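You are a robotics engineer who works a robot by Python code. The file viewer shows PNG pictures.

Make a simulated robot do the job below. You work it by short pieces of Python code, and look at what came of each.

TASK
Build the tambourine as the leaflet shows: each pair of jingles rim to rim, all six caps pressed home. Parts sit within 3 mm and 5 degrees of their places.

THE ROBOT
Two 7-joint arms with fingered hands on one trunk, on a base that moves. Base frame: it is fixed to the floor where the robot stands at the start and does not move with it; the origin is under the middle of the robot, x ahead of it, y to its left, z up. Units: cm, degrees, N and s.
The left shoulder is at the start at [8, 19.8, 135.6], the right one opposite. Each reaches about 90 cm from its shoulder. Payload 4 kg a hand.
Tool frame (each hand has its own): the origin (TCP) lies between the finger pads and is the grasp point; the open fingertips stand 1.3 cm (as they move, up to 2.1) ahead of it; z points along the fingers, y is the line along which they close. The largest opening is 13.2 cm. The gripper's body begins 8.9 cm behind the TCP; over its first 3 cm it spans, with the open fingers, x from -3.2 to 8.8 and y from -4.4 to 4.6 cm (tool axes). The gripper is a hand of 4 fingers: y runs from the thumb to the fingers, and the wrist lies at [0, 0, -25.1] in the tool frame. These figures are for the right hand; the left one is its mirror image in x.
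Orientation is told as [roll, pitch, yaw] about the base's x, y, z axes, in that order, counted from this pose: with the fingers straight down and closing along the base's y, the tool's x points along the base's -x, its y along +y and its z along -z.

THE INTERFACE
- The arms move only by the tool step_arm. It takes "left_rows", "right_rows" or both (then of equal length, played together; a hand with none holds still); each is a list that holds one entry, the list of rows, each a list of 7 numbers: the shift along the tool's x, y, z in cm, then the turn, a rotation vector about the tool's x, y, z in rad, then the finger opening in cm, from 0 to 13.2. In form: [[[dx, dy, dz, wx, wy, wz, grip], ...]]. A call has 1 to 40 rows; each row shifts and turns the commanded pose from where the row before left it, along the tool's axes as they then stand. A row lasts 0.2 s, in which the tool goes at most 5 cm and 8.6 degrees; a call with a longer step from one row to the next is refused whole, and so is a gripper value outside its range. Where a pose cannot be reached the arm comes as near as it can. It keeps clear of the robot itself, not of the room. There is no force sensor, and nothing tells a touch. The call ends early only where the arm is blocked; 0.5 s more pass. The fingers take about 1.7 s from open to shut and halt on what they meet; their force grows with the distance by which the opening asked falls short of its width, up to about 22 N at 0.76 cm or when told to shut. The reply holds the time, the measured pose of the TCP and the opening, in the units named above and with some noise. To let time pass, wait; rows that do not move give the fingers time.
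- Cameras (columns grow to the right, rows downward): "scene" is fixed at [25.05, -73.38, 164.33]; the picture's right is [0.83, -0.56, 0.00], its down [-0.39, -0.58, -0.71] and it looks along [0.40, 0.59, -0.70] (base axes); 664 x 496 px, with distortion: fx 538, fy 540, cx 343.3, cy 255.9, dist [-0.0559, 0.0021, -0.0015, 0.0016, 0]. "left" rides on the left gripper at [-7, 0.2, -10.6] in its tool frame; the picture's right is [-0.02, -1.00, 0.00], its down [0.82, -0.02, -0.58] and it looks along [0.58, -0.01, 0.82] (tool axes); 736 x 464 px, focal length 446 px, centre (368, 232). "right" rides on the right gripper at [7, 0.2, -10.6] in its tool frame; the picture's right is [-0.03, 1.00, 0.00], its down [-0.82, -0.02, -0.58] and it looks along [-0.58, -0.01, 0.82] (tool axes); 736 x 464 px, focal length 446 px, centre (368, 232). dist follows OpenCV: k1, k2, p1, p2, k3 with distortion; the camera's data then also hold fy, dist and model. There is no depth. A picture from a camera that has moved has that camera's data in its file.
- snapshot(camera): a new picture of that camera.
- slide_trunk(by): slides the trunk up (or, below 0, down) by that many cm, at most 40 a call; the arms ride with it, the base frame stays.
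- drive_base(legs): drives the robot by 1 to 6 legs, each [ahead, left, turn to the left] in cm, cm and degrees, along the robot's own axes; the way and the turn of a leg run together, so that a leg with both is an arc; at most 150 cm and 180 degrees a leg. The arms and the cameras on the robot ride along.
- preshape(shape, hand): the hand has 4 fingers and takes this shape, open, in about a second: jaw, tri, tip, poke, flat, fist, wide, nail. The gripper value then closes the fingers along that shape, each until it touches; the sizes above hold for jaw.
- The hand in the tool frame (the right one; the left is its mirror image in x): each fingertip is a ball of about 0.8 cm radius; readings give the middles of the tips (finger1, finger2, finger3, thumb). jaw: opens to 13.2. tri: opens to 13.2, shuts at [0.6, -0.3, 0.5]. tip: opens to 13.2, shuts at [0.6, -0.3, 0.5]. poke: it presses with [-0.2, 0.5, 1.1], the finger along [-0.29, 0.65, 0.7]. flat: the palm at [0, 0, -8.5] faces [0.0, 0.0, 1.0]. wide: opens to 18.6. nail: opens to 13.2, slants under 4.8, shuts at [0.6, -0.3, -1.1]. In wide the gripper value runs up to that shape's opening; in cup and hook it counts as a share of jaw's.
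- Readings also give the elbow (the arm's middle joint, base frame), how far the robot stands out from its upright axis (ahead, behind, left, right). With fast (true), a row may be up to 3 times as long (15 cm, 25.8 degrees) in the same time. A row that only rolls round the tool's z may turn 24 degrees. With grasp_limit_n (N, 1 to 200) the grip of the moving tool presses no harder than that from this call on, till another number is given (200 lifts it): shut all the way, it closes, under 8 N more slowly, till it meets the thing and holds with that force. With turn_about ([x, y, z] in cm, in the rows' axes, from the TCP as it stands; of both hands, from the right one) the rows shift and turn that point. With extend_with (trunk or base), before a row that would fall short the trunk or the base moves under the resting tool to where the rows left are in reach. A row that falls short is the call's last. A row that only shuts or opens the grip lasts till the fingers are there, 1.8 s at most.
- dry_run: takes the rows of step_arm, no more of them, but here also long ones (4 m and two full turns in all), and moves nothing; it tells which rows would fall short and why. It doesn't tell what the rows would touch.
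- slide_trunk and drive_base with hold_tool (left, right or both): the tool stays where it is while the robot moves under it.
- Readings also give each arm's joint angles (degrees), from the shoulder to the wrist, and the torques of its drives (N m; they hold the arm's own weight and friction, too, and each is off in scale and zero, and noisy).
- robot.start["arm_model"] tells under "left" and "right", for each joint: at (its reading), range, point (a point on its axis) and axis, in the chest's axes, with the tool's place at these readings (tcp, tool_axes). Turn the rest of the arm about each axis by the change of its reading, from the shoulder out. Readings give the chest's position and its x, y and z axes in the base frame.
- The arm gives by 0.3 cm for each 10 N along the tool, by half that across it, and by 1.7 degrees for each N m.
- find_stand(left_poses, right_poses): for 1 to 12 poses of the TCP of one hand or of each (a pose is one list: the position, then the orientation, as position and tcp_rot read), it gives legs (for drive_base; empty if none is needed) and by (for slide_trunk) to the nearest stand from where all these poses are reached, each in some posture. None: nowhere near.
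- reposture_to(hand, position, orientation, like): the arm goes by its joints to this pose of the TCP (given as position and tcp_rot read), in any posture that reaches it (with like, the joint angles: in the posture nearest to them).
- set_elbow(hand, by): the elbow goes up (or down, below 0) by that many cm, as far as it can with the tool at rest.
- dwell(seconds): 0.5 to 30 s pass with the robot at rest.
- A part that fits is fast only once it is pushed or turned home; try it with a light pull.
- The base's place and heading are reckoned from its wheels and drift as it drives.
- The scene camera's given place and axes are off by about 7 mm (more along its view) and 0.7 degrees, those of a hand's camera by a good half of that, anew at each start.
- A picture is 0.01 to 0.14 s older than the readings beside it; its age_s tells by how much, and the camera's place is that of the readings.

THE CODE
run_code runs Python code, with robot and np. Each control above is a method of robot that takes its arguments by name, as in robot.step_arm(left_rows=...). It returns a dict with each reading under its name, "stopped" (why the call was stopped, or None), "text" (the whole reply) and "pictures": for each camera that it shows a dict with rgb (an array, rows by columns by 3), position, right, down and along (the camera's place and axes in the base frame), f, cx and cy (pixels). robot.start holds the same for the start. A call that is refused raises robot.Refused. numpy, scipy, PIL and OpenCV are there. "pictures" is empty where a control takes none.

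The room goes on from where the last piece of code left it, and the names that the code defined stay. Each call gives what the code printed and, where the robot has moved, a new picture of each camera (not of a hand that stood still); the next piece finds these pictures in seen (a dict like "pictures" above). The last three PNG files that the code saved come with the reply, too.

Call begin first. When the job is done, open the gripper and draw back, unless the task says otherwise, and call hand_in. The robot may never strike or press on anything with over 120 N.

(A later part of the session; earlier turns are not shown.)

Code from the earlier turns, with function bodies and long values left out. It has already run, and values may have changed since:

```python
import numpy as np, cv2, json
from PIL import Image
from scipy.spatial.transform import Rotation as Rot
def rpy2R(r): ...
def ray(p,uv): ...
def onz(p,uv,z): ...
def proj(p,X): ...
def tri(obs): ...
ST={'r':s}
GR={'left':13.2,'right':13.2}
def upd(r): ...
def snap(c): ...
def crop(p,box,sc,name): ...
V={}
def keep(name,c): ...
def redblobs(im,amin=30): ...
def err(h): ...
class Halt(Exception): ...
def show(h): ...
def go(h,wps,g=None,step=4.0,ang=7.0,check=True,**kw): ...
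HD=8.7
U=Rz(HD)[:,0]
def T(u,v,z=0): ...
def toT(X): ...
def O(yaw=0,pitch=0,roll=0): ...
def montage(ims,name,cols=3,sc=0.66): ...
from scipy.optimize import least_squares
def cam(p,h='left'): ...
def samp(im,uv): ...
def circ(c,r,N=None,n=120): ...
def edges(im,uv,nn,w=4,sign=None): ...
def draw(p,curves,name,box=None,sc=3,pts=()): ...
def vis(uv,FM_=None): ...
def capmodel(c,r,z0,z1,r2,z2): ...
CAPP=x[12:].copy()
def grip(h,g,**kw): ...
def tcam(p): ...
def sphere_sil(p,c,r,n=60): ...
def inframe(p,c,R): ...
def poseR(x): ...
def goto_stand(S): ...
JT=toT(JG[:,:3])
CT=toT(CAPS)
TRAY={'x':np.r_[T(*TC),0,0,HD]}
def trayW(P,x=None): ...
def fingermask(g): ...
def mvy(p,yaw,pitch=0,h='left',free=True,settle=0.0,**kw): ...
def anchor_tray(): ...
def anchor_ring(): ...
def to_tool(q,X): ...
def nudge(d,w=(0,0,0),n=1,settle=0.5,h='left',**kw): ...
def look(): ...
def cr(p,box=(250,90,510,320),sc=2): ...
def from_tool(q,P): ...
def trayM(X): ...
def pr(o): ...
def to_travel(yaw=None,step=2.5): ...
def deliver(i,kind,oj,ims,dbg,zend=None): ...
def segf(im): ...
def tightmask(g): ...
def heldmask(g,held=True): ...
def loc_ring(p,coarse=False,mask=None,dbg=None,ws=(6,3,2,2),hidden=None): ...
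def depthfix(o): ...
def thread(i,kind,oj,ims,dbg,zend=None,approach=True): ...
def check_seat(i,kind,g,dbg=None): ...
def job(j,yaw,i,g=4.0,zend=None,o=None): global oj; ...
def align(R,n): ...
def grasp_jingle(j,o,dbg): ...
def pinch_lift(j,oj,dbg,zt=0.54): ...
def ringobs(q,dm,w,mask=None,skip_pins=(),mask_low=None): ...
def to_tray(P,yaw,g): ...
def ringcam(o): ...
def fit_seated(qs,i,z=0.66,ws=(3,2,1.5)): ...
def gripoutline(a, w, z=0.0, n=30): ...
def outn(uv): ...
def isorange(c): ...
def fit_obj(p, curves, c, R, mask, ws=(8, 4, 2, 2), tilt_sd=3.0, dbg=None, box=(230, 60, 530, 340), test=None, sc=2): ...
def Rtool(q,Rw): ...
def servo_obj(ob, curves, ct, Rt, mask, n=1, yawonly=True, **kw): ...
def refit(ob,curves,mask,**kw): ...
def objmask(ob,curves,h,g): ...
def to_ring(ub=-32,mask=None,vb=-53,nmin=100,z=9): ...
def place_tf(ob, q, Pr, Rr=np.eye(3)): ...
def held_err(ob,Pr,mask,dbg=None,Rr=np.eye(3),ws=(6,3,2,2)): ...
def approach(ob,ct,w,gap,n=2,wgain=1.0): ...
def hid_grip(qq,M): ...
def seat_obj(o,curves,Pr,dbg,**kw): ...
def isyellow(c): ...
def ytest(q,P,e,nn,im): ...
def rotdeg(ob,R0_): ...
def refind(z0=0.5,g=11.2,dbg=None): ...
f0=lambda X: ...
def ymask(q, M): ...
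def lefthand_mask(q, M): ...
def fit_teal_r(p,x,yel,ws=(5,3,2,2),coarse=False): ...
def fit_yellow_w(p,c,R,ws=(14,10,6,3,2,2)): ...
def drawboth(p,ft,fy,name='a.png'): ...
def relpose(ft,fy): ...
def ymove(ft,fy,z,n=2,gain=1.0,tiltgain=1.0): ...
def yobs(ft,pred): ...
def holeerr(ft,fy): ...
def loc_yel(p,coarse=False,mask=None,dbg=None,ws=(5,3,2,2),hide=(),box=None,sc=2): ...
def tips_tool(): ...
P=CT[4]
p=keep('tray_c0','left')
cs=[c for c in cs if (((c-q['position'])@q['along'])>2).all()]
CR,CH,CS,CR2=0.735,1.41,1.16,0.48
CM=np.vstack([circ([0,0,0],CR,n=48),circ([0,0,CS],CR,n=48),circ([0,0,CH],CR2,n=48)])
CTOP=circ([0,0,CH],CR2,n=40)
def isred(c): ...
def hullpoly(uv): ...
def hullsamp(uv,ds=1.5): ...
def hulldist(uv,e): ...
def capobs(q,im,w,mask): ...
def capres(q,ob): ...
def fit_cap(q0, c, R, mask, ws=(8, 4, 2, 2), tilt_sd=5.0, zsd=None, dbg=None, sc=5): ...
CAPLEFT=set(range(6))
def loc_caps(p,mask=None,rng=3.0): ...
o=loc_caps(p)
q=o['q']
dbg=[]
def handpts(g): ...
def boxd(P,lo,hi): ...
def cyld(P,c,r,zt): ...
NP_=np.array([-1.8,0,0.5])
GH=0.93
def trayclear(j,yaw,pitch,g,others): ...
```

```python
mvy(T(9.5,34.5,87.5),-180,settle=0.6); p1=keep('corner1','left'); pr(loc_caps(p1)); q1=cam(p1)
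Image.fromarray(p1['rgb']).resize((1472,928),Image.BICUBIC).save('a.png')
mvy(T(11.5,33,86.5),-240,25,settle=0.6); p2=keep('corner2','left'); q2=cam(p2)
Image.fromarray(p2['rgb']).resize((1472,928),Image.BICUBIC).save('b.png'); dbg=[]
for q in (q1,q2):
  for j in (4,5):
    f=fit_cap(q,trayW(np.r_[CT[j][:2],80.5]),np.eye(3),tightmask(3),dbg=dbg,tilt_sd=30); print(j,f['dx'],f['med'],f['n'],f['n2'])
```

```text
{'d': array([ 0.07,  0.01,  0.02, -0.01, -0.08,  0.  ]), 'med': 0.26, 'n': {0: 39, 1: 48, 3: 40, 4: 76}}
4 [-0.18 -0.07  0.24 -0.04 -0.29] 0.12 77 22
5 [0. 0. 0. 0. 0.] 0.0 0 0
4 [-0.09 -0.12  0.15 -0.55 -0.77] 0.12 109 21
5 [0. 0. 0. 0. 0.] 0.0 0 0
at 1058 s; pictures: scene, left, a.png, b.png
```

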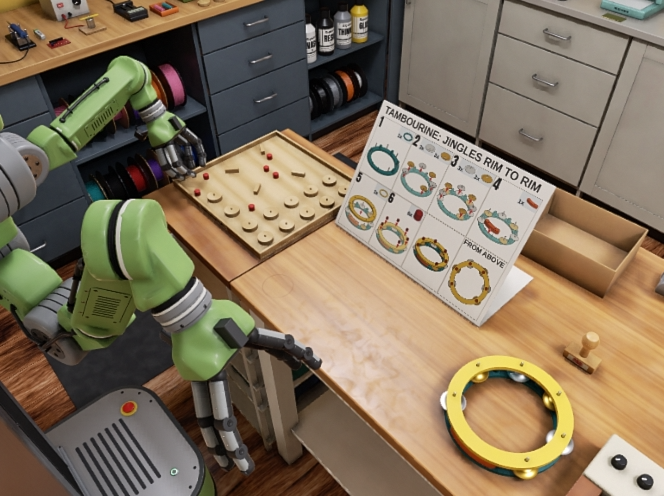

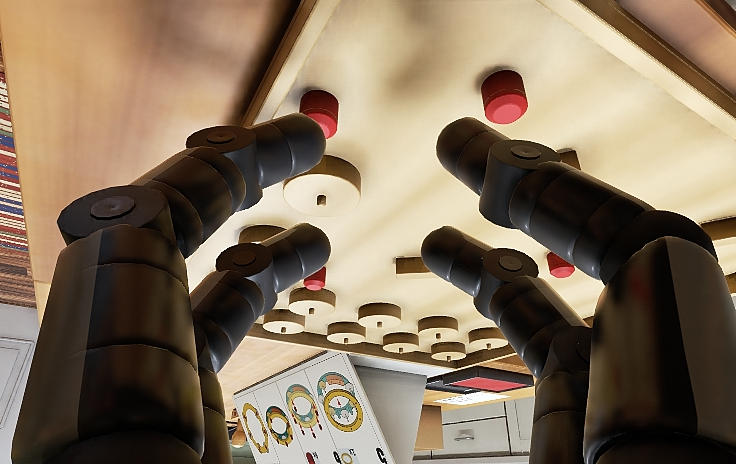

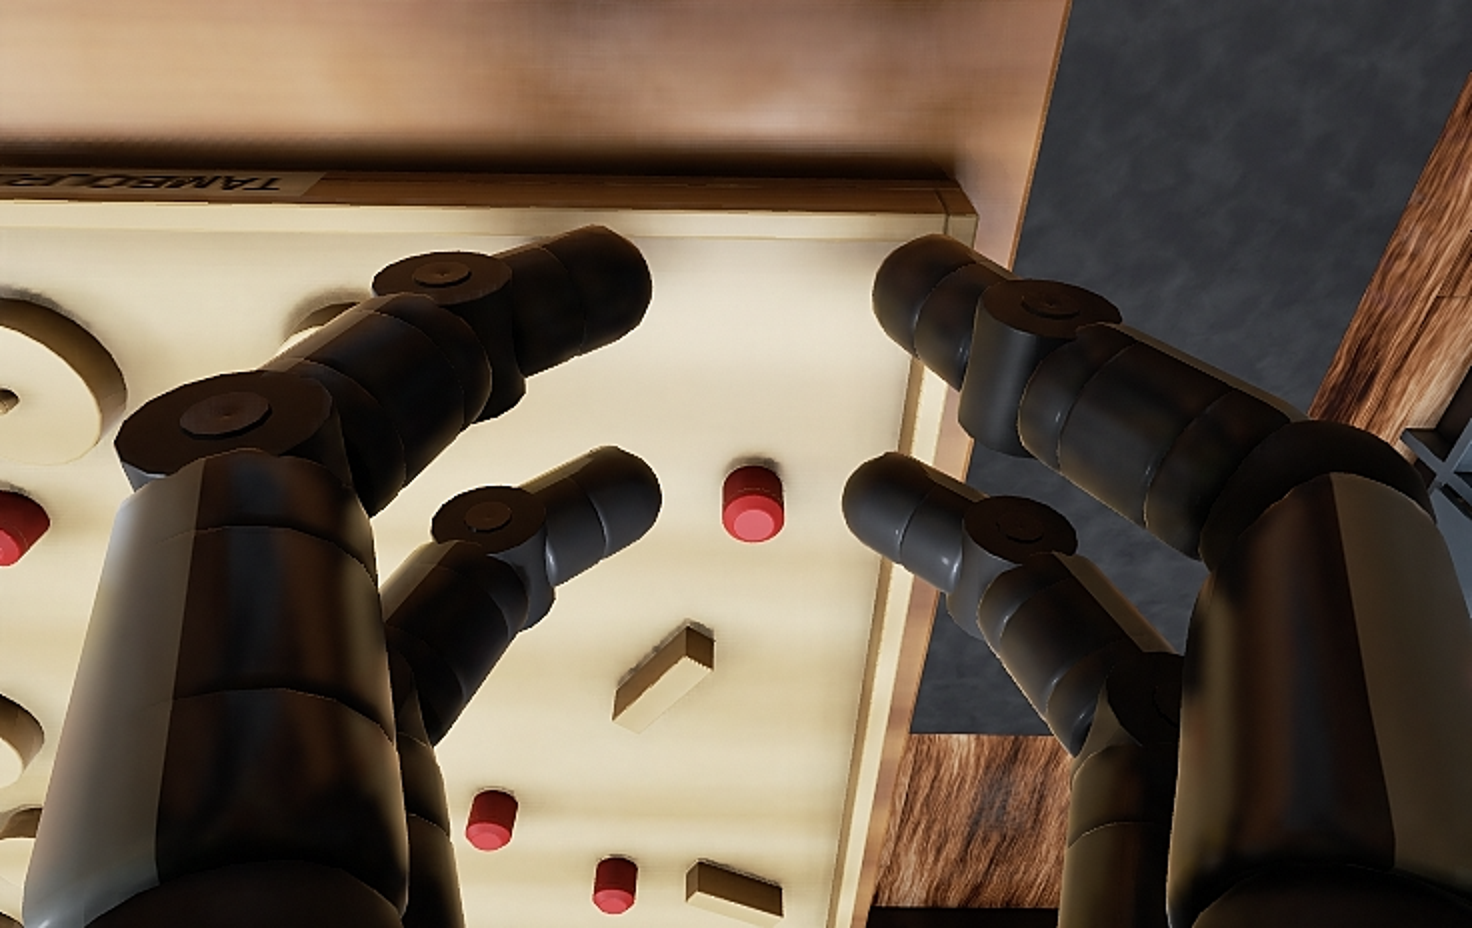

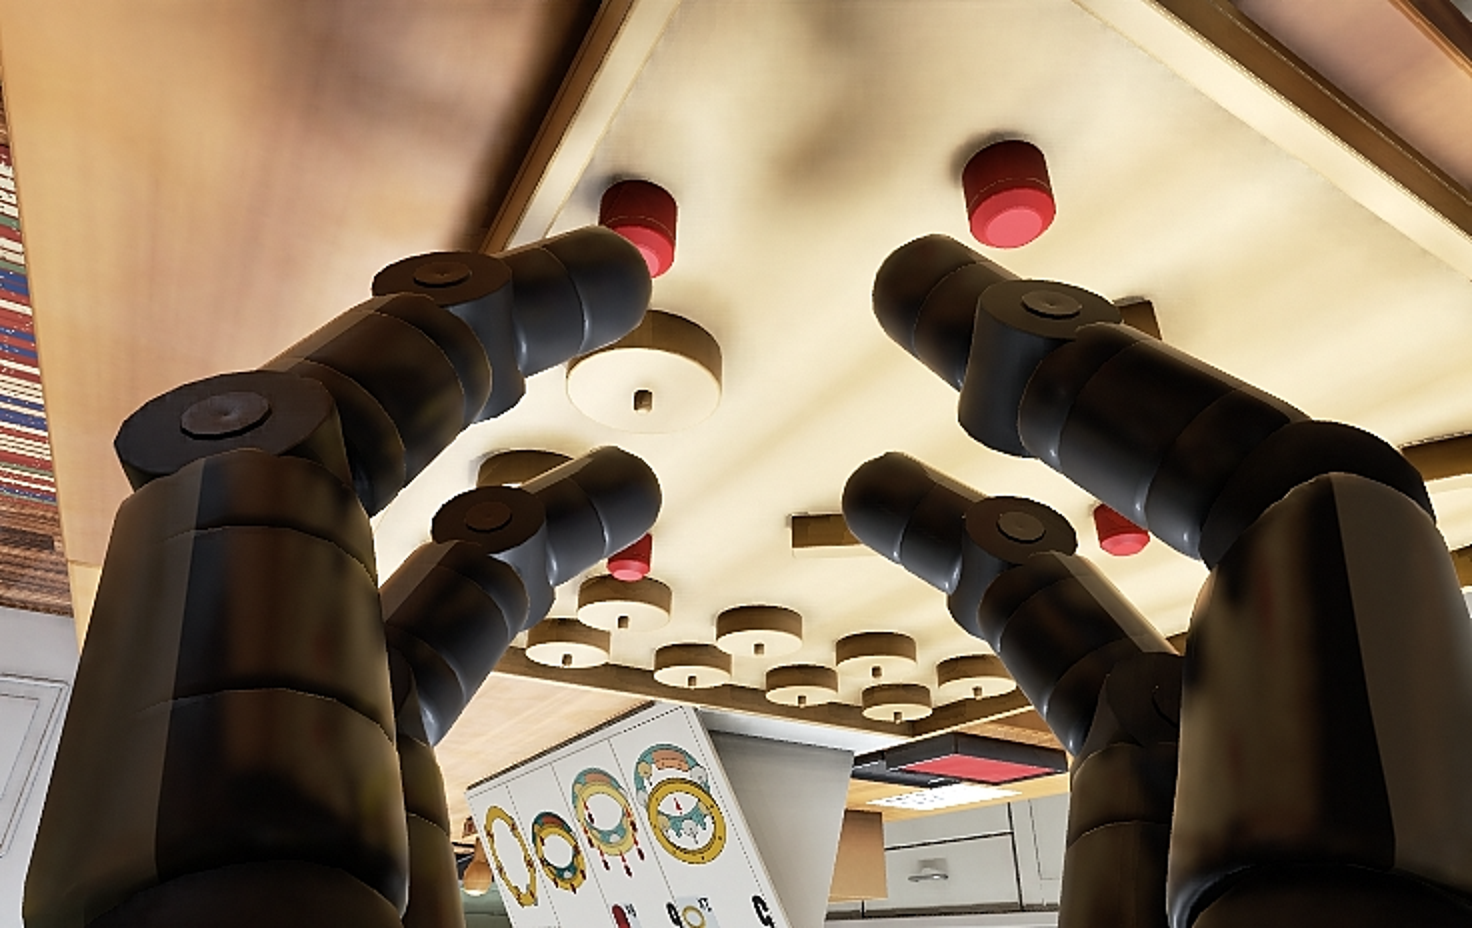

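```python
show('left')
print('p2 blobs',[(np.round(toT(onz(q2,c,81.3)),2),a) for c,a in redblobs(p2['rgb'],60)])
mvy(T(13,31,90),-180,0,settle=0.6); grip('left',9); upd(robot.dwell(seconds=0.5)); p=keep('tray_c1','left'); q=cam(p)
print('blobs',[(np.round(toT(onz(q,c,81.3)),2),a) for c,a in redblobs(p['rgb'],60)])
Image.fromarray(p['rgb']).resize((1472,928),Image.BICUBIC).save('a.png')
s=snap('scene'); crop(s,(160,110,380,280),6,'b.png')
```

```text
left [44.06, 43.54, 86.58] [0.2, 25.2, 137.1] err [0.1  0.09 0.06] [-0.2  -0.02 -0.04] grip 3.07 j [11.1, -18.4, 75.2, 50.3, 65.7, -121.0, -114.7] t 1058.0
p2 blobs [(array([16.09, 34.48, 81.3 ]), np.int32(1067)), (array([10.75, 30.41, 81.3 ]), np.int32(456)), (array([-0.  , 20.71, 81.3 ]), np.int32(118)), (array([-0.35, 13.04, 81.3 ]), np.int32(96)), (array([29.47, 26.32, 81.3 ]), np.int32(419)), (array([17.23, 15.94, 81.3 ]), np.int32(239)), (array([54.39, -5.47, 81.3 ]), np.int32(444))]
blobs [(array([10.45, 30.56, 81.3 ]), np.int32(1069)), (array([15.73, 34.94, 81.3 ]), np.int32(544)), (array([29.59, 22.68, 81.3 ]), np.int32(353)), (array([29.57, 26.76, 81.3 ]), np.int32(342)), (array([33.54, 30.68, 81.3 ]), np.int32(298))]
at 1067 s; pictures: scene, left, a.png, b.png
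```

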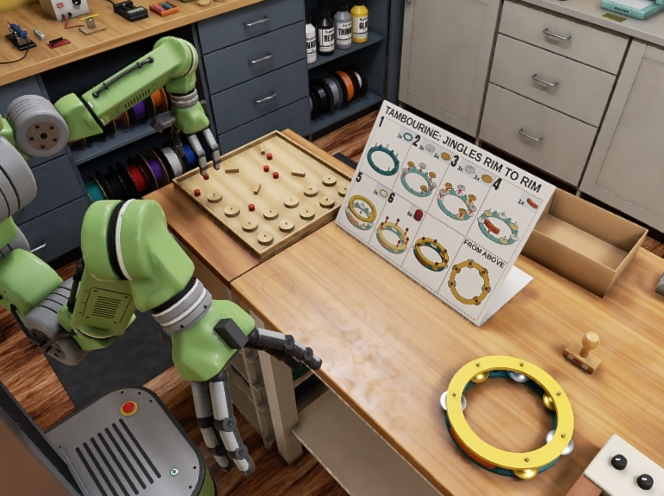

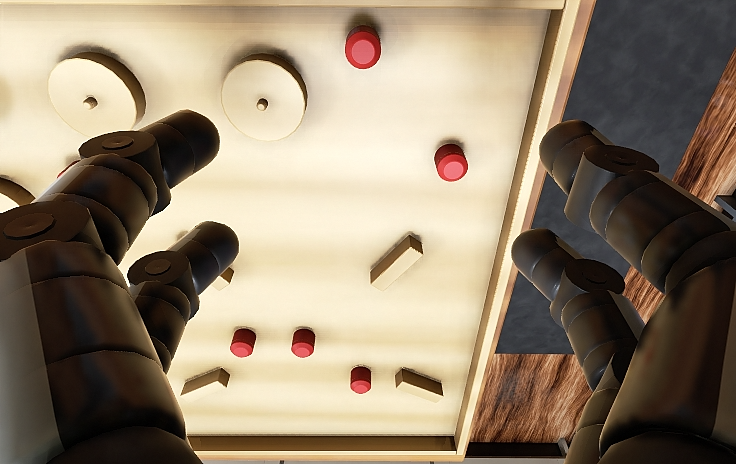

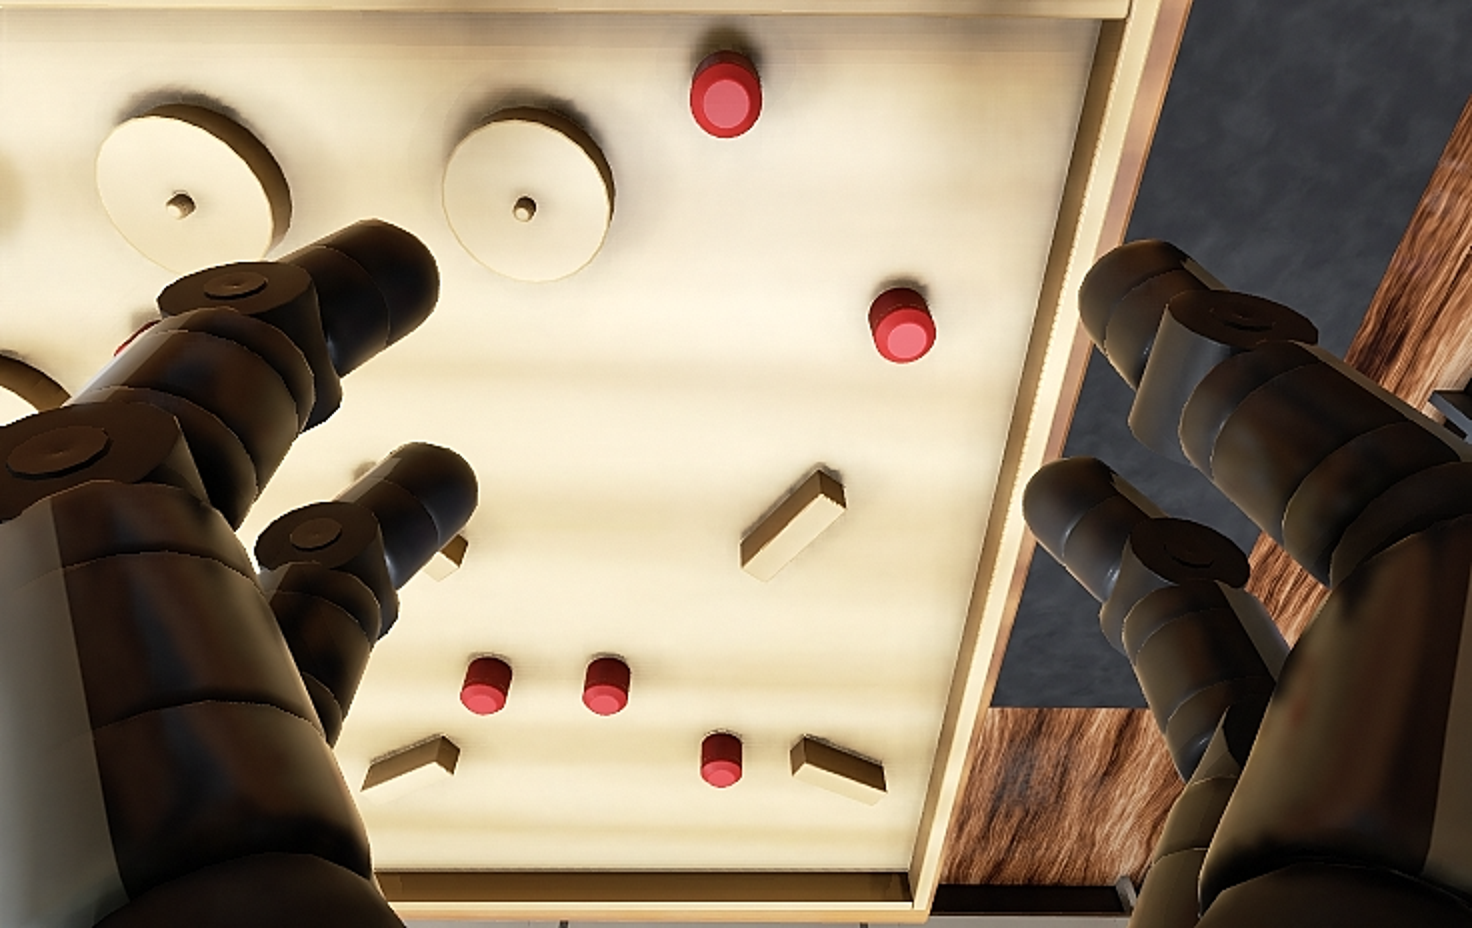

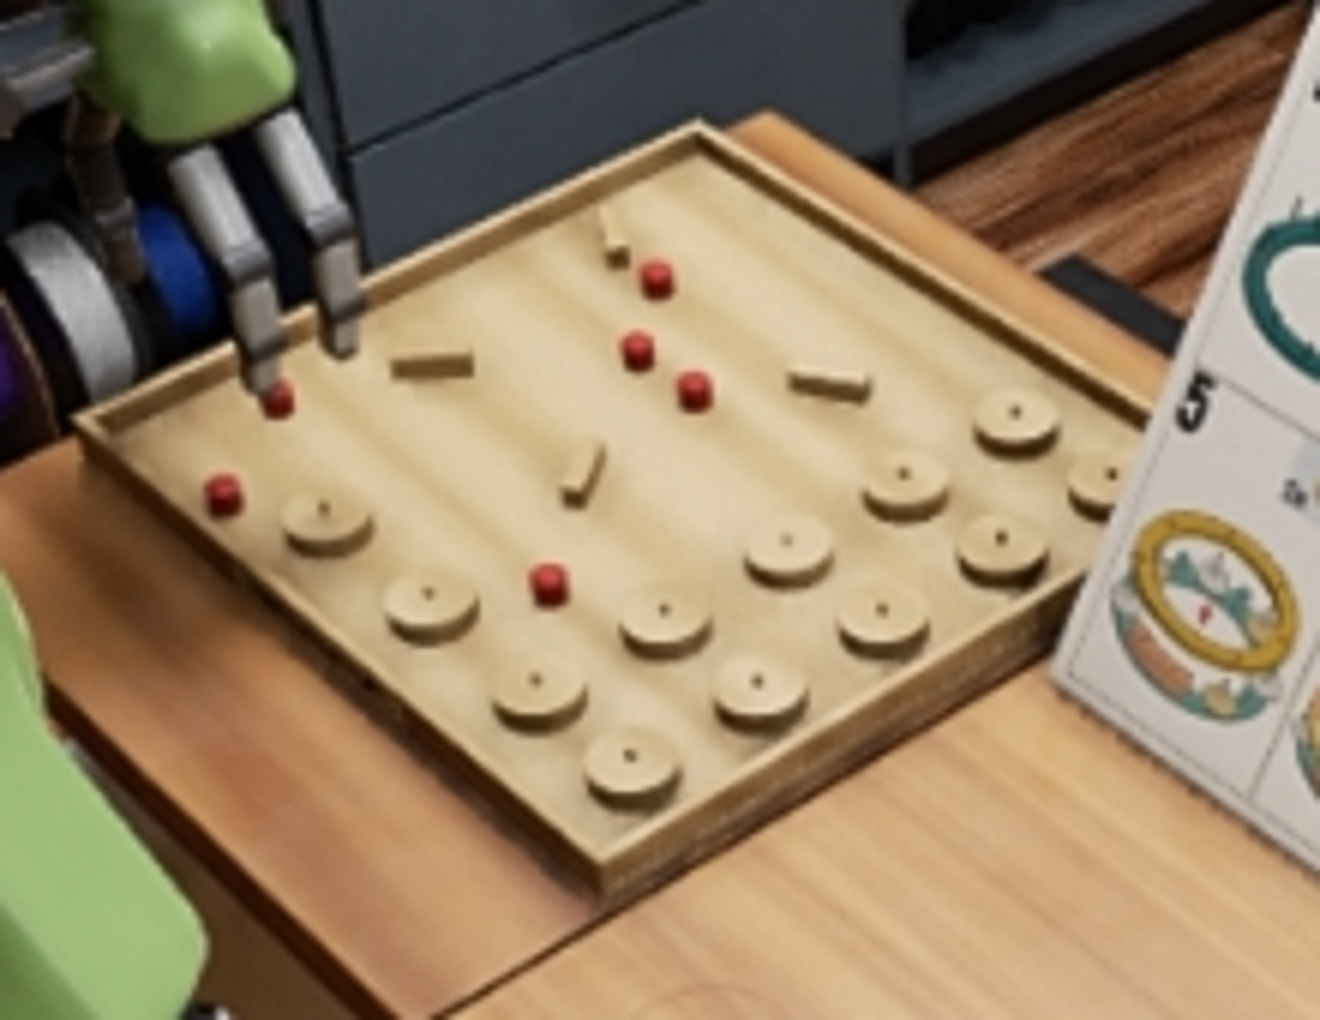

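```python
CT[5][:2]=[10.5,30.55]
o=loc_caps(p,fingermask(9)); pr(o); dbg=[]
for j in (5,4,0,1,2):
    f=fit_cap(q,trayW(np.r_[CT[j][:2],80.5]),np.eye(3),fingermask(9),dbg=dbg,tilt_sd=1,zsd=0.002); print(j,np.round(trayM(f['c']),2),f['dx'],f['med'],f['n'],f['n2'])
print('corner',tri([(cam(V['corner1']),np.array([943,240])/2-.25),(q,np.array([1130,18])/2-.25)]))
X,_=tri([(cam(V['corner1']),np.array([943,240])/2-.25),(q,np.array([1130,18])/2-.25)]); print(trayM(X))
print('floor corner',trayM(onz(q,np.array([1101,18])/2-.25,80.5)),trayM(onz(q,np.array([909,872])/2-.25,80.5)))
for z in (81.5,81.7,81.9,82.1):
    print(z,'front',[np.round(trayM(onz(qq_,np.array(uv)/2-.25,z))[:2],2) for qq_,uv in ((cam(V['corner1']),(760,237)),(q,(700,14)),(cam(V['corner2']),(600,150)))],'left',[np.round(trayM(onz(qq_,np.array(uv)/2-.25,z))[:2],2) for qq_,uv in ((q,(1130,18)),(q,(1046,340)),(q,(913,902)))])
```

```text
{'d': array([-0.14,  0.1 , -0.01,  0.81,  0.13,  0.41]), 'med': 0.3, 'n': {0: 23, 1: 58, 2: 59, 4: 76, 5: 84}}
5 [10.47 30.54 80.5 ] [-0.02 -0.02  0.   -0.04  0.72] 0.19 85 40
4 [15.78 34.87 80.5 ] [ 0.04  0.01 -0.    0.03  0.09] 0.11 76 24
0 [33.12 30.55 80.5 ] [ 0.13 -0.18 -0.    0.09 -0.38] 0.14 55 13
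1 [29.25 26.71 80.5 ] [-0.02 -0.01  0.   -0.2  -0.47] 0.12 58 15
2 [29.32 22.69 80.5 ] [ 0.01  0.    0.   -0.34 -0.47] 0.12 59 15
corner (array([39.56, 47.49, 82.32]), [2.3280064162113177, 2.2874146755546185])
[ 8.73 38.18 81.96]
floor corner [ 9.07 38.37 80.14] [42.05 38.59 80.14]
81.5 front [array([ 9.01, 34.7 ]), array([ 8.95, 30.02]), array([ 9.12, 32.02])] left [array([ 8.91, 38.59]), array([16.1 , 38.48]), array([42.61, 38.68])]
81.7 front [array([ 8.93, 34.7 ]), array([ 8.92, 30.03]), array([ 9.07, 32.2 ])] left [array([ 8.88, 38.51]), array([16.  , 38.41]), array([42.24, 38.6 ])]
81.9 front [array([ 8.85, 34.69]), array([ 8.89, 30.04]), array([ 9.01, 32.38])] left [array([ 8.84, 38.43]), array([15.89, 38.33]), array([41.86, 38.52])]
82.1 front [array([ 8.77, 34.69]), array([ 8.86, 30.05]), array([ 8.95, 32.55])] left [array([ 8.81, 38.35]), array([15.79, 38.25]), array([41.49, 38.44])]
at 1067 s; pictures: none, as the robot has not moved
```

```python
qs=[cam(V[k]) for k in ('tray_c0','corner1','corner2','tray_c1')]
c0=np.array([trayW(np.r_[CT[4][:2],80.5])[0],trayW(np.r_[CT[4][:2],80.5])[1],80.55])
OB=[]
for q_ in qs:
    f=fit_cap(q_,c0,np.eye(3),tightmask(3 if q_ is not qs[3] else 9),tilt_sd=0.01); OB.append(capobs(inframe(q_,f['c'],f['R']),q_['rgb'],2,tightmask(3 if q_ is not qs[3] else 9))); print(f['c'])
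def mres(y):
    cm=np.vstack([circ([0,0,0],y[3],n=48),circ([0,0,y[4]],y[3],n=48),circ([0,0,y[6]],y[5],n=48)]); out=[]
    for k,(q_,ob) in enumerate(zip(qs,OB)):
        qq=inframe(q_,y[:3]+y[7+3*k:10+3*k],np.eye(3)); e,P2,e2,n2=ob; P2=P2*[y[5]/CR2,y[5]/CR2,y[6]/CH]
        out+= [hulldist(proj(qq,cm),e)/0.5,((proj(qq,P2)-e2)*n2).sum(1)/0.5]
    return np.concatenate(out+[y[7:]/0.06])
so=least_squares(mres,np.r_[c0,CR,CS,CR2,CH,np.zeros(12)]); print(np.round(so.x,3), np.round(np.sqrt(np.diag(np.linalg.inv(so.jac.T@so.jac)))[:7],3))
```

```text
[47.35 46.41 80.7 ]
[47.31 46.39 80.76]
[47.41 46.34 80.66]
[47.29 46.49 80.77]
[47.28 46.4  80.83  0.73  1.14  0.47  1.38  0.02 -0.01  0.   -0.02 -0.03  0.01  0.03 -0.02 -0.05 -0.03  0.06  0.04] [0.06 0.03 0.1  0.   0.01 0.   0.01]
at 1067 s; pictures: none, as the robot has not moved
```

```python
FZ=80.65
def loc_caps(p,mask=None,rng=3.0):
    q=cam(p); mask=tightmask(GR['left']) if mask is None else mask
    B=[onz(q,c,81.6) for c,a in redblobs(p['rgb'],80) if ray(q,c)[1][2]<-0.2]; ids=sorted(CAPLEFT); Pw=np.array([trayW(CT[j]) for j in ids]); best=(-1,None)
    for b in B:
        for a in Pw:
            d=(b-a)[:2]
            if np.linalg.norm(d)<rng:
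                s_=sum(np.exp(-min(np.linalg.norm((bb-aa)[:2]-d) for aa in Pw)**2/0.3) for bb in B)-0.01*np.linalg.norm(d)
                if s_>best[0]: best=(s_,d)
    if best[1] is None: raise Halt('no cap seen where expected')
    x=TRAY['x'].copy(); x[:2]+=best[1]; x[2]=81.8; x[3:5]=0; xp=x.copy()
    full=lambda y: np.r_[y[:3],0,0,y[3]]
    def qf(y,j): return inframe(q,trayW(np.r_[CT[j][:2],FZ],y),poseR(y)[1])
    for w in (8,4,2,2):
        obs={j:capobs(qf(x,j),p['rgb'],w,mask) for j in ids if ((trayW(CT[j],x)-q['position'])@q['along'])>6}; obs={j:o for j,o in obs.items() if len(o[0])>15}
        def f(y):
            r=np.concatenate([capres(qf(full(y),j),o) for j,o in obs.items()]); r=np.sign(r)*np.sqrt(2*(np.sqrt(1+(r/0.5)**2)-1))*0.5
            return np.r_[r,(y[2]-81.8)/0.05,(y[3]-xp[5])/0.05]
        so=least_squares(f,x[[0,1,2,5]]); x=full(so.x)
    d=x-TRAY['x']; TRAY['x']=x
    return dict(d=np.round(d,2),med=round(float(np.median(abs(so.fun))),2),n={j:len(o[0]) for j,o in obs.items()},blobs=[tuple(np.round(trayM(b)[:2],1)) for b in B],q=q)
o=loc_caps(p,fingermask(9)); pr(o); anchor_tray(); print(HD)
def trayclear(j,yaw,pitch,g,others):
    R=rpy2R((0,pitch,yaw)); P,Rr=handpts(g); P=(P-NP_)@R.T+np.r_[CT[j][:2],80.55+GH]
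    D={'lw':boxd(P,(8,38.35,80),(43,39.3,81.9)),'fw':boxd(P,(8,0,80),(8.95,39,81.9))}
    for k in others: D[f'c{k}']=cyld(P,CT[k],0.74,81.96)
    D['ped']=np.min([np.minimum(cyld(P,c,1.85,81.5),cyld(P,c,0.3,82.3)) for c in JT],0)
    for sx in(-1,1):
        for sy in(-1,1):
            d=np.array([sx,sy])/2**.5; Q=P[:,:2]-[29.47,27.01]; D[f's{sx}{sy}']=boxd(np.c_[Q@d,Q@[-d[1],d[0]],P[:,2]],(6.9,-0.7,80),(11.2,0.7,81.67))
    k=min(D,key=lambda k:(D[k]-Rr).min()); return round(float((D[k]-Rr).min()),2),k
for j,oth in ((4,[5,3]),(5,[]),(3,[]),(2,[1,0]),(1,[0,2]),(1,[0]),(0,[])):
    for pt in (0,12,25):
        L=[(y,)+trayclear(j,y,pt,2.3,oth) for y in range(-280,21,10)]; L=sorted(L,key=lambda a:-a[1])[:5]
        print(j,oth,pt,L)
```

```text
{'d': array([ 0.02,  0.02, -0.02, -0.81, -0.01,  0.02]), 'med': 0.27, 'n': {0: 18, 1: 58, 2: 59, 4: 61, 5: 83}, 'blobs': [(np.float64(10.5), np.float64(30.5)), (np.float64(15.7), np.float64(34.8)), (np.float64(29.3), np.float64(22.6)), (np.float64(29.3), np.float64(26.6)), (np.float64(33.3), np.float64(30.5))]}
17.497713134216113
4 [5, 3] 0 [(-250, 1.15, 's-11'), (-260, 1.14, 'c5'), (-240, 0.81, 'lw'), (-270, 0.62, 'c5'), (-230, 0.33, 's-11')]
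4 [5, 3] 12 [(-260, 1.55, 's-11'), (-270, 1.31, 'c5'), (-280, 1.17, 'c5'), (-250, 1.09, 'lw'), (-240, 0.57, 'lw')]
4 [5, 3] 25 [(-270, 1.59, 's-11'), (-260, 1.39, 'lw'), (-280, 1.33, 's-11'), (-250, 0.8, 'lw'), (-240, 0.34, 'lw')]
5 [] 0 [(0, 0.25, 'fw'), (-170, 0.16, 'ped'), (-180, -0.04, 'ped'), (-160, -0.14, 'fw'), (-10, -0.22, 'fw')]
5 [] 12 [(-180, 0.42, 'ped'), (0, 0.25, 'fw'), (-170, 0.03, 'fw'), (-190, -0.02, 'ped'), (-10, -0.11, 'fw')]
5 [] 25 [(-180, 0.33, 'fw'), (-10, 0.21, 'ped'), (0, 0.16, 'ped'), (-20, 0.06, 'fw'), (10, 0.0, 'ped')]
3 [] 0 [(-150, 0.36, 'ped'), (-160, 0.34, 'ped'), (-170, 0.22, 's-1-1'), (-180, 0.15, 's-1-1'), (-140, 0.11, 'ped')]
3 [] 12 [(-180, 0.67, 's-1-1'), (-170, 0.5, 'ped'), (-160, 0.35, 'ped'), (-190, 0.28, 'ped'), (-150, 0.28, 'ped')]
3 [] 25 [(-180, 0.85, 'ped'), (-240, 0.83, 'ped'), (-190, 0.8, 'ped'), (-30, 0.78, 'ped'), (-230, 0.69, 'ped')]
2 [1, 0] 0 [(-280, 0.85, 's-1-1'), (-260, 0.74, 's-1-1'), (-270, 0.7, 's-1-1'), (-250, 0.56, 's1-1'), (-90, 0.39, 'c1')]
2 [1, 0] 12 [(-280, 0.99, 's1-1'), (-270, 0.89, 's-1-1'), (-260, 0.79, 's-1-1'), (-250, 0.69, 's-1-1'), (-240, 0.54, 's-1-1')]
2 [1, 0] 25 [(-270, 1.1, 's-1-1'), (-280, 1.04, 's1-1'), (-260, 0.85, 's-1-1'), (-150, 0.8, 'c1'), (-30, 0.75, 'c1')]
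1 [0, 2] 0 [(-130, 0.99, 'c0'), (-40, 0.84, 'c0'), (-50, 0.82, 'c0'), (-60, 0.79, 'c0'), (-140, 0.73, 'c0')]
1 [0, 2] 12 [(-130, 1.07, 'c0'), (-60, 0.99, 'c0'), (-50, 0.91, 'c0'), (-70, 0.89, 'c0'), (-40, 0.8, 'c0')]
1 [0, 2] 25 [(-70, 1.4, 'c0'), (-60, 1.21, 'c0'), (-80, 1.12, 'c0'), (-120, 1.02, 'c0'), (-50, 1.02, 'c0')]
1 [0] 0 [(20, 1.24, 's-1-1'), (-250, 1.16, 'c0'), (-10, 1.12, 's-1-1'), (-260, 1.07, 's1-1'), (-130, 0.99, 'c0')]
1 [0] 12 [(20, 1.77, 's-1-1'), (-280, 1.7, 's-1-1'), (10, 1.7, 's-1-1'), (-270, 1.69, 's-1-1'), (0, 1.69, 's-1-1')]
1 [0] 25 [(20, 2.25, 's-1-1'), (-280, 2.24, 's-1-1'), (10, 2.2, 'c0'), (-270, 1.87, 'c0'), (0, 1.65, 'c0')]
0 [] 0 [(20, 0.67, 's11'), (10, 0.36, 's11'), (-140, 0.23, 's11'), (-280, 0.16, 's11'), (0, 0.05, 's11')]
0 [] 12 [(20, 0.67, 's11'), (-140, 0.38, 's11'), (10, 0.36, 's11'), (-280, 0.16, 's11'), (-130, 0.16, 's11')]
0 [] 25 [(-140, 0.9, 's11'), (-130, 0.75, 's11'), (20, 0.67, 's11'), (-150, 0.59, 's11'), (-120, 0.53, 's11')]
at 1067 s; pictures: none, as the robot has not moved
```

```python
PT=25
def upT(pitch): return np.array([np.sin(np.radians(pitch)),0,-np.cos(np.radians(pitch))])   # world up in the tool frame
def capR(pitch):
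    z=upT(pitch); y=np.array([0,1.,0]); return np.c_[np.cross(y,z),y,z]
def tcp_for(Pn,yaw,pitch): return np.asarray(Pn)-O(yaw,pitch)@NP_
def see_cap(c,pitch,g,dbg,**kw):
    p=look(); f=fit_cap(tcam(p),c,capR(pitch),tightmask(g),dbg=dbg,**kw); f['off']=(f['c']-NP_)@capR(pitch)+[0,0,GH]; f['tilt']=np.degrees(Rot.from_matrix(capR(pitch).T@f['R']).as_rotvec())[:2]; f['p']=p
    print('   cap off',f['off'],'tilt',np.round(f['tilt'],1),'med',f['med'],f['n'],f['n2'],'zw',round(from_tool(cam(p),f['c'])[2],2),'err',err('left')[0]); return f
j=4; yaw=-260; dbg=[]; VW=[]
grip('left',2.6)
mvy(tcp_for(trayW(np.r_[CT[j][:2],FZ+GH+3.5]),yaw,PT),yaw,PT,settle=0.6,step=2.5)
q=cam(look()); f=see_cap(to_tool(q,trayW(np.r_[CT[j][:2],FZ])),PT,2.6,dbg,tilt_sd=0.3); VW.append(f['p'])
for h in (1.8,):
    d=capR(PT)@(f['off']+[0,0,h]); nudge(d,n=2); f=see_cap(f['c']-d,PT,2.6,dbg,tilt_sd=0.3); VW.append(f['p'])
montage(dbg,'a.png',3,1); show('left')
```

```text
cap off [-0.03 -0.42 -3.42] tilt [ 0. -0.] med 0.14 118 24 zw 80.64 err [-0.04 -0.1  -0.01]
   cap off [-0.03  0.11 -1.8 ] tilt [ 0.  -0.1] med 0.13 127 23 zw 80.71 err [-0.09  0.15 -0.01]
left [48.19, 45.5, 84.67] [0.1, 25.1, 117.7] err [-0.09  0.15 -0.01] [-0.11  0.03  0.13] grip 2.57 j [11.2, 5.5, 60.7, 33.2, 68.0, -122.8, -134.4] t 1073.8
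at 1074 s; pictures: scene, left, a.png
```

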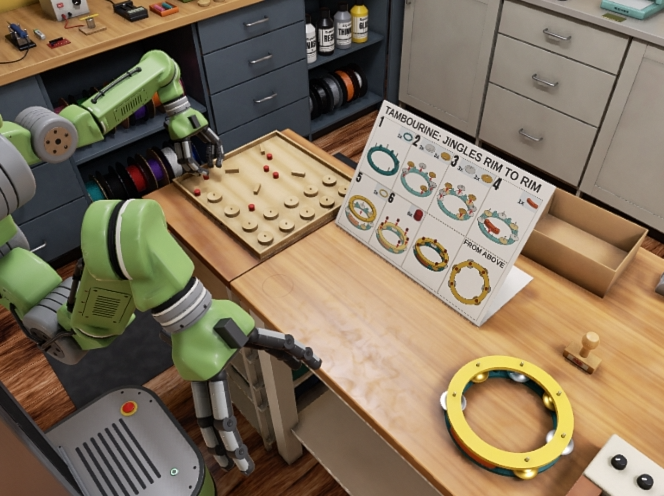

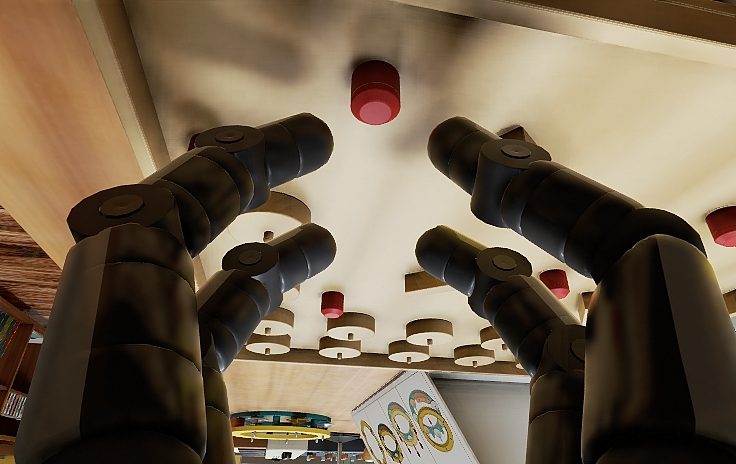

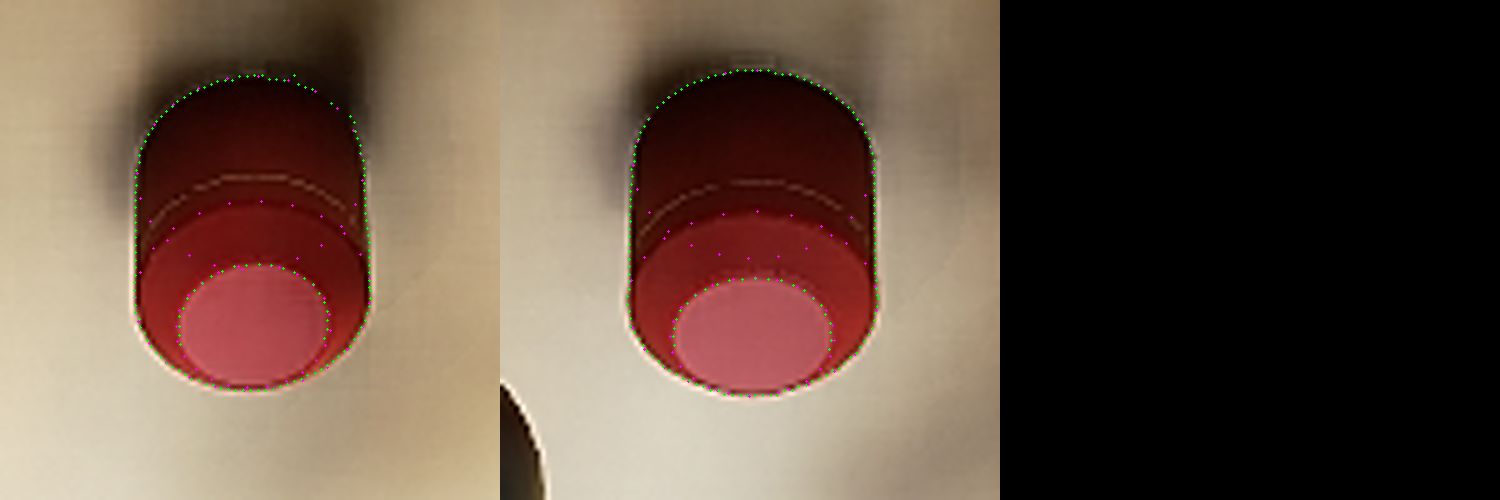

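```python
print(proj(tcam(f['p']),NP_), proj(tcam(f['p']),NP_+[0,1.3,0]), proj(tcam(f['p']),NP_-[0,1.3,0]), ST['r']['left_fingertips'])
dbg=[]
for h in (0.7,0.12):
    d=capR(PT)@(f['off']+[0,0,h]); nudge(d,n=2); f=see_cap(f['c']-d,PT,2.6,dbg,tilt_sd=0.3); VW.append(f['p'])
qt=tcam(f['p'])
draw(qt,[sphere_sil(qt,NP_+[0,s_*2.1,0],0.8) for s_ in(-1,1)]+[NP_[None]]+[f['c']+CM[::3]@f['R'].T],'a.png',(260,70,500,220),6); show('left')
```

```text
[378.92 147.85] [332.03 146.71] [425.64 148.99] [[-1.75, 2.13, 0.45], [1.77, 2.13, 0.53], [1.81, -2.1, 0.48], [-1.79, -2.05, 0.51]]
   cap off [-0.05  0.05 -0.66] tilt [ 0.  -0.1] med 0.14 130 22 zw 80.66 err [ 0.09  0.18 -0.08]
   cap off [ 0.09 -0.02 -0.09] tilt [ 0.  -0.1] med 0.14 137 21 zw 80.61 err [ 0.07 -0.05 -0.19]
left [48.24, 45.15, 82.85] [0.1, 25.1, 117.7] err [ 0.07 -0.05 -0.19] [-0.11  0.03  0.13] grip 2.57 j [11.1, 5.4, 58.8, 32.6, 65.7, -119.1, -137.6] t 1076.3
at 1076 s; pictures: scene, left, a.png
```

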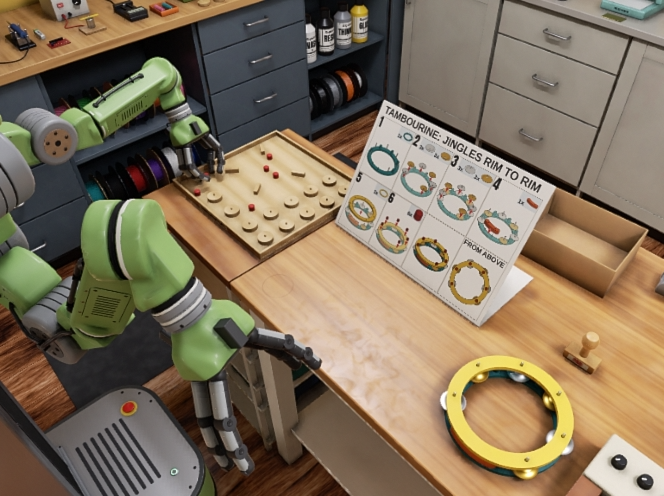

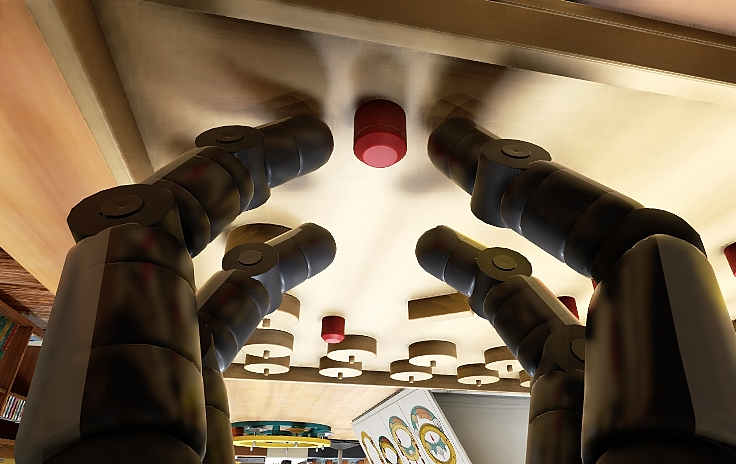

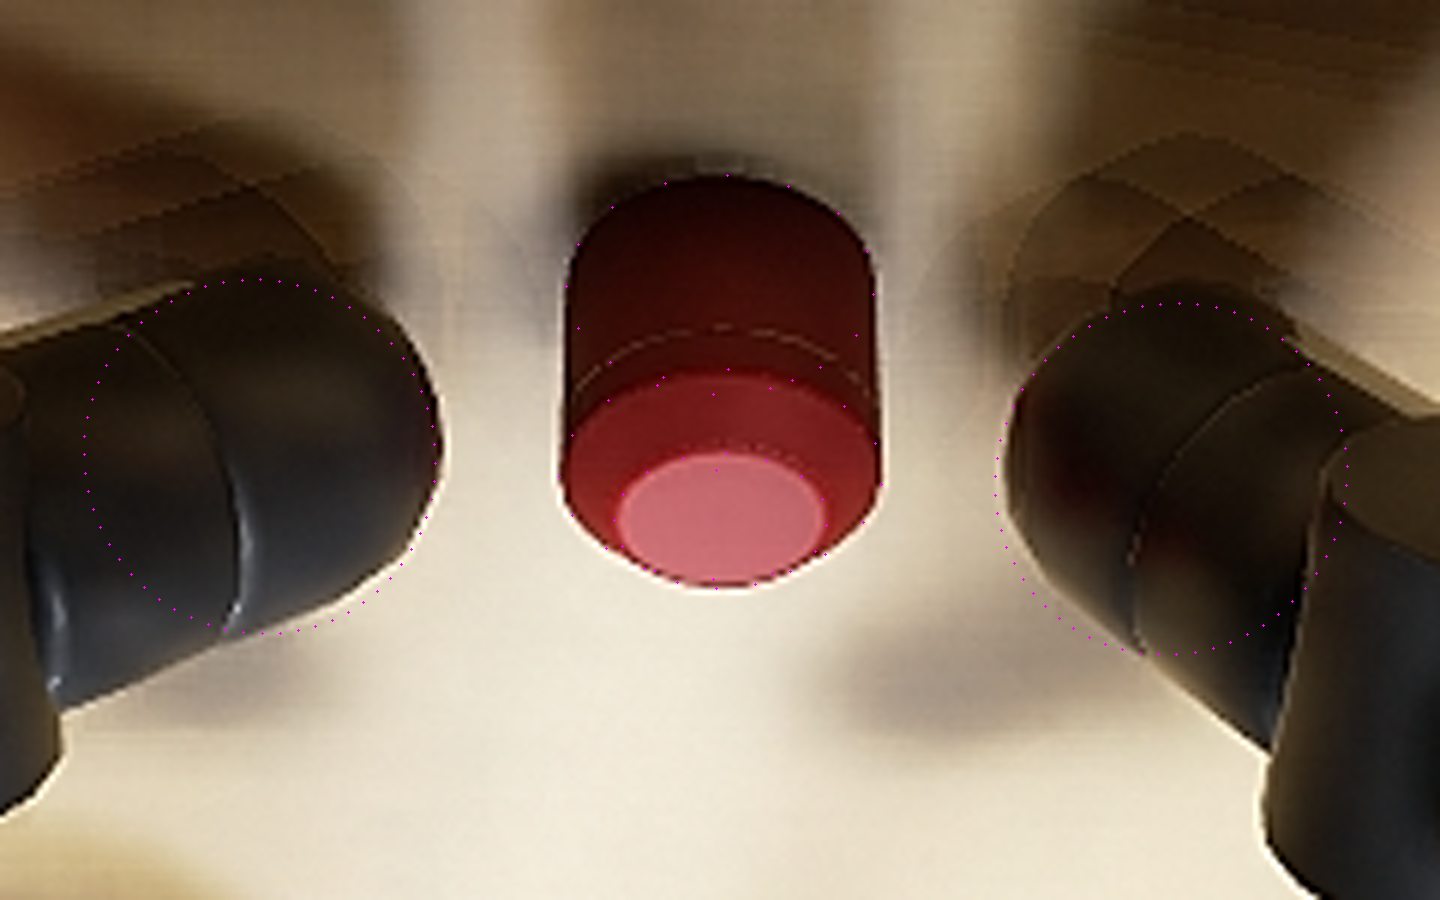

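```python
NP_=np.array([-1.86,-0.04,0.52]); dbg=[]
f=see_cap(f['c'],PT,2.6,dbg,tilt_sd=0.3)
for k in range(3):
    if abs(f['off'][0])<0.08 and abs(f['off'][1])<0.08 and -0.06<f['off'][2]<0.1: break
    d=capR(PT)@(f['off']+[0,0,-0.02]); nudge(d,n=1); f=see_cap(f['c']-d,PT,2.6,dbg,tilt_sd=0.3)
grip('left',1.8,grasp_limit_n=4); f=see_cap(f['c'],PT,1.8,dbg,tilt_sd=5); ims=[cr(f['p'],(300,80,460,200),4)]
grip('left',0.8,grasp_limit_n=4); upd(robot.dwell(seconds=0.6)); print(ST['r']['left_grip_width'],ST['r']['left_fingertips'])
f=see_cap(f['c'],PT,1.0,dbg,tilt_sd=5); ims.append(cr(f['p'],(300,80,460,200),4))
montage(ims,'a.png',2,1); montage(dbg,'b.png',3,0.8)
```

```text
cap off [ 0.05  0.02 -0.05] tilt [ 0.  -0.1] med 0.14 135 21 zw 80.61 err [ 0.07 -0.05 -0.19]
   cap off [ 0.05  0.03 -0.05] tilt [ 0.1 -0.3] med 0.12 135 21 zw 80.61 err [ 0.07 -0.04 -0.19]
1.02 [[-1.8, 1.37, 0.47], [1.8, 0.8, 0.35], [1.8, -0.81, 0.31], [-1.75, -1.29, 0.55]]
   cap off [ 0.07  0.06 -0.02] tilt [-0.3 -0.1] med 0.09 45 12 zw 80.64 err [ 0.07 -0.04 -0.19]
at 1079 s; pictures: scene, left, a.png, b.png
```

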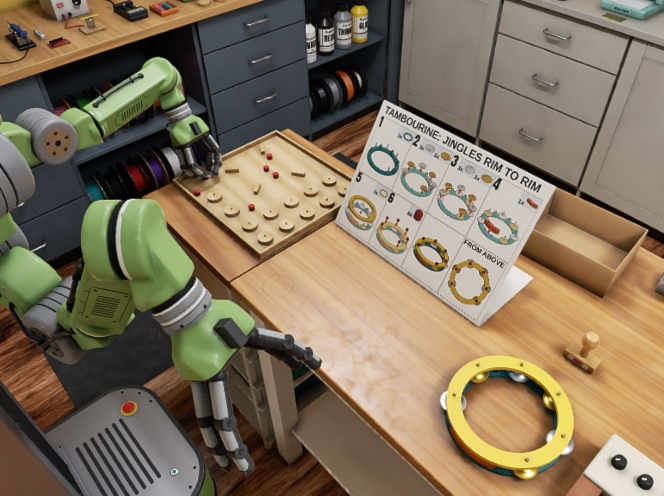

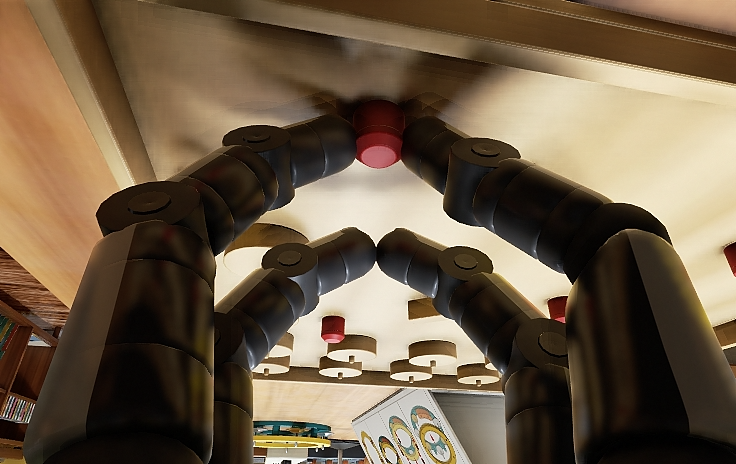

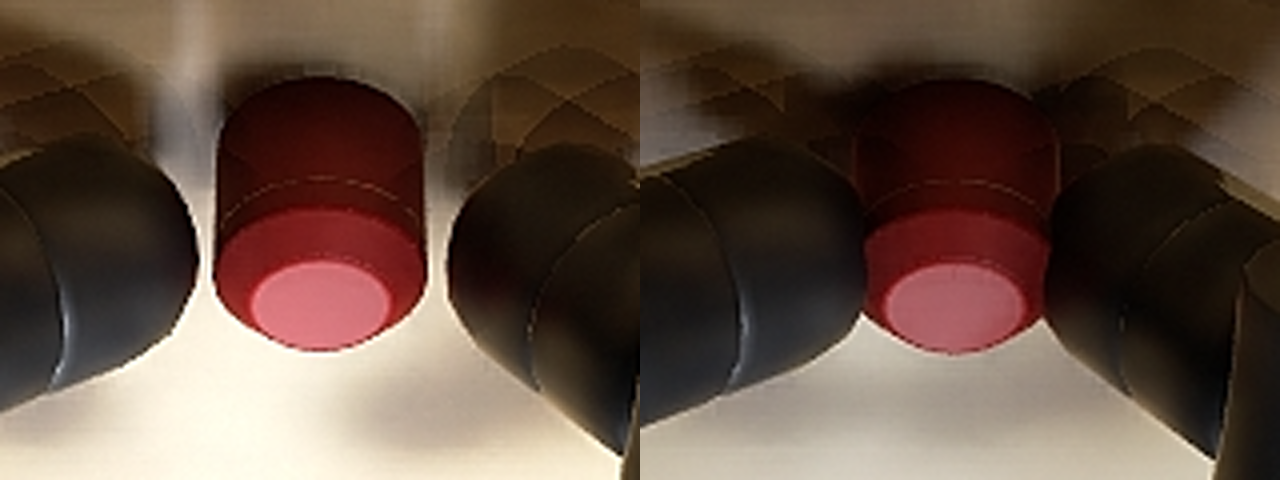

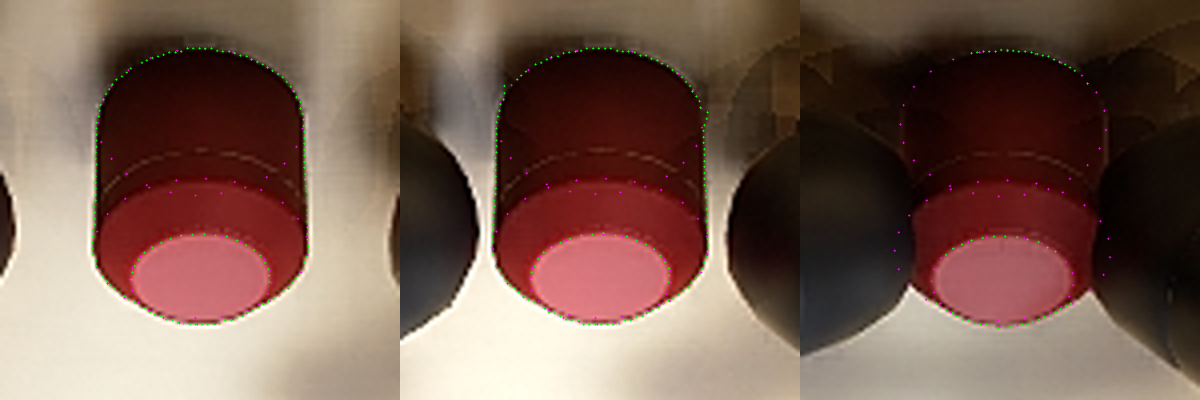

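```python
nudge(upT(PT)*1.6,n=3); dbg=[]; f=see_cap(f['c'],PT,1.15,dbg,tilt_sd=8,ws=(4,2,2))
nudge(upT(PT)*5,n=4); f=see_cap(f['c'],PT,1.15,dbg,tilt_sd=8,ws=(4,2,2)); print(ST['r']['left_grip_width'],ST['r']['left_fingertips'])
V['capheld']=f['p']; CAPLEFT.discard(4)
montage(dbg,'a.png',2,1)
```

```text
cap off [ 0.03  0.06 -0.05] tilt [-0.4 -0.5] med 0.14 85 21 zw 82.3 err [-0.02 -0.03  0.  ]
   cap off [ 0.02  0.06 -0.06] tilt [-0.5 -0.4] med 0.13 85 21 zw 87.52 err [ 0.15 -0.01  0.1 ]
1.02 [[-1.8, 1.37, 0.47], [1.8, 0.8, 0.35], [1.8, -0.81, 0.31], [-1.75, -1.29, 0.55]]
at 1082 s; pictures: scene, left, a.png
```

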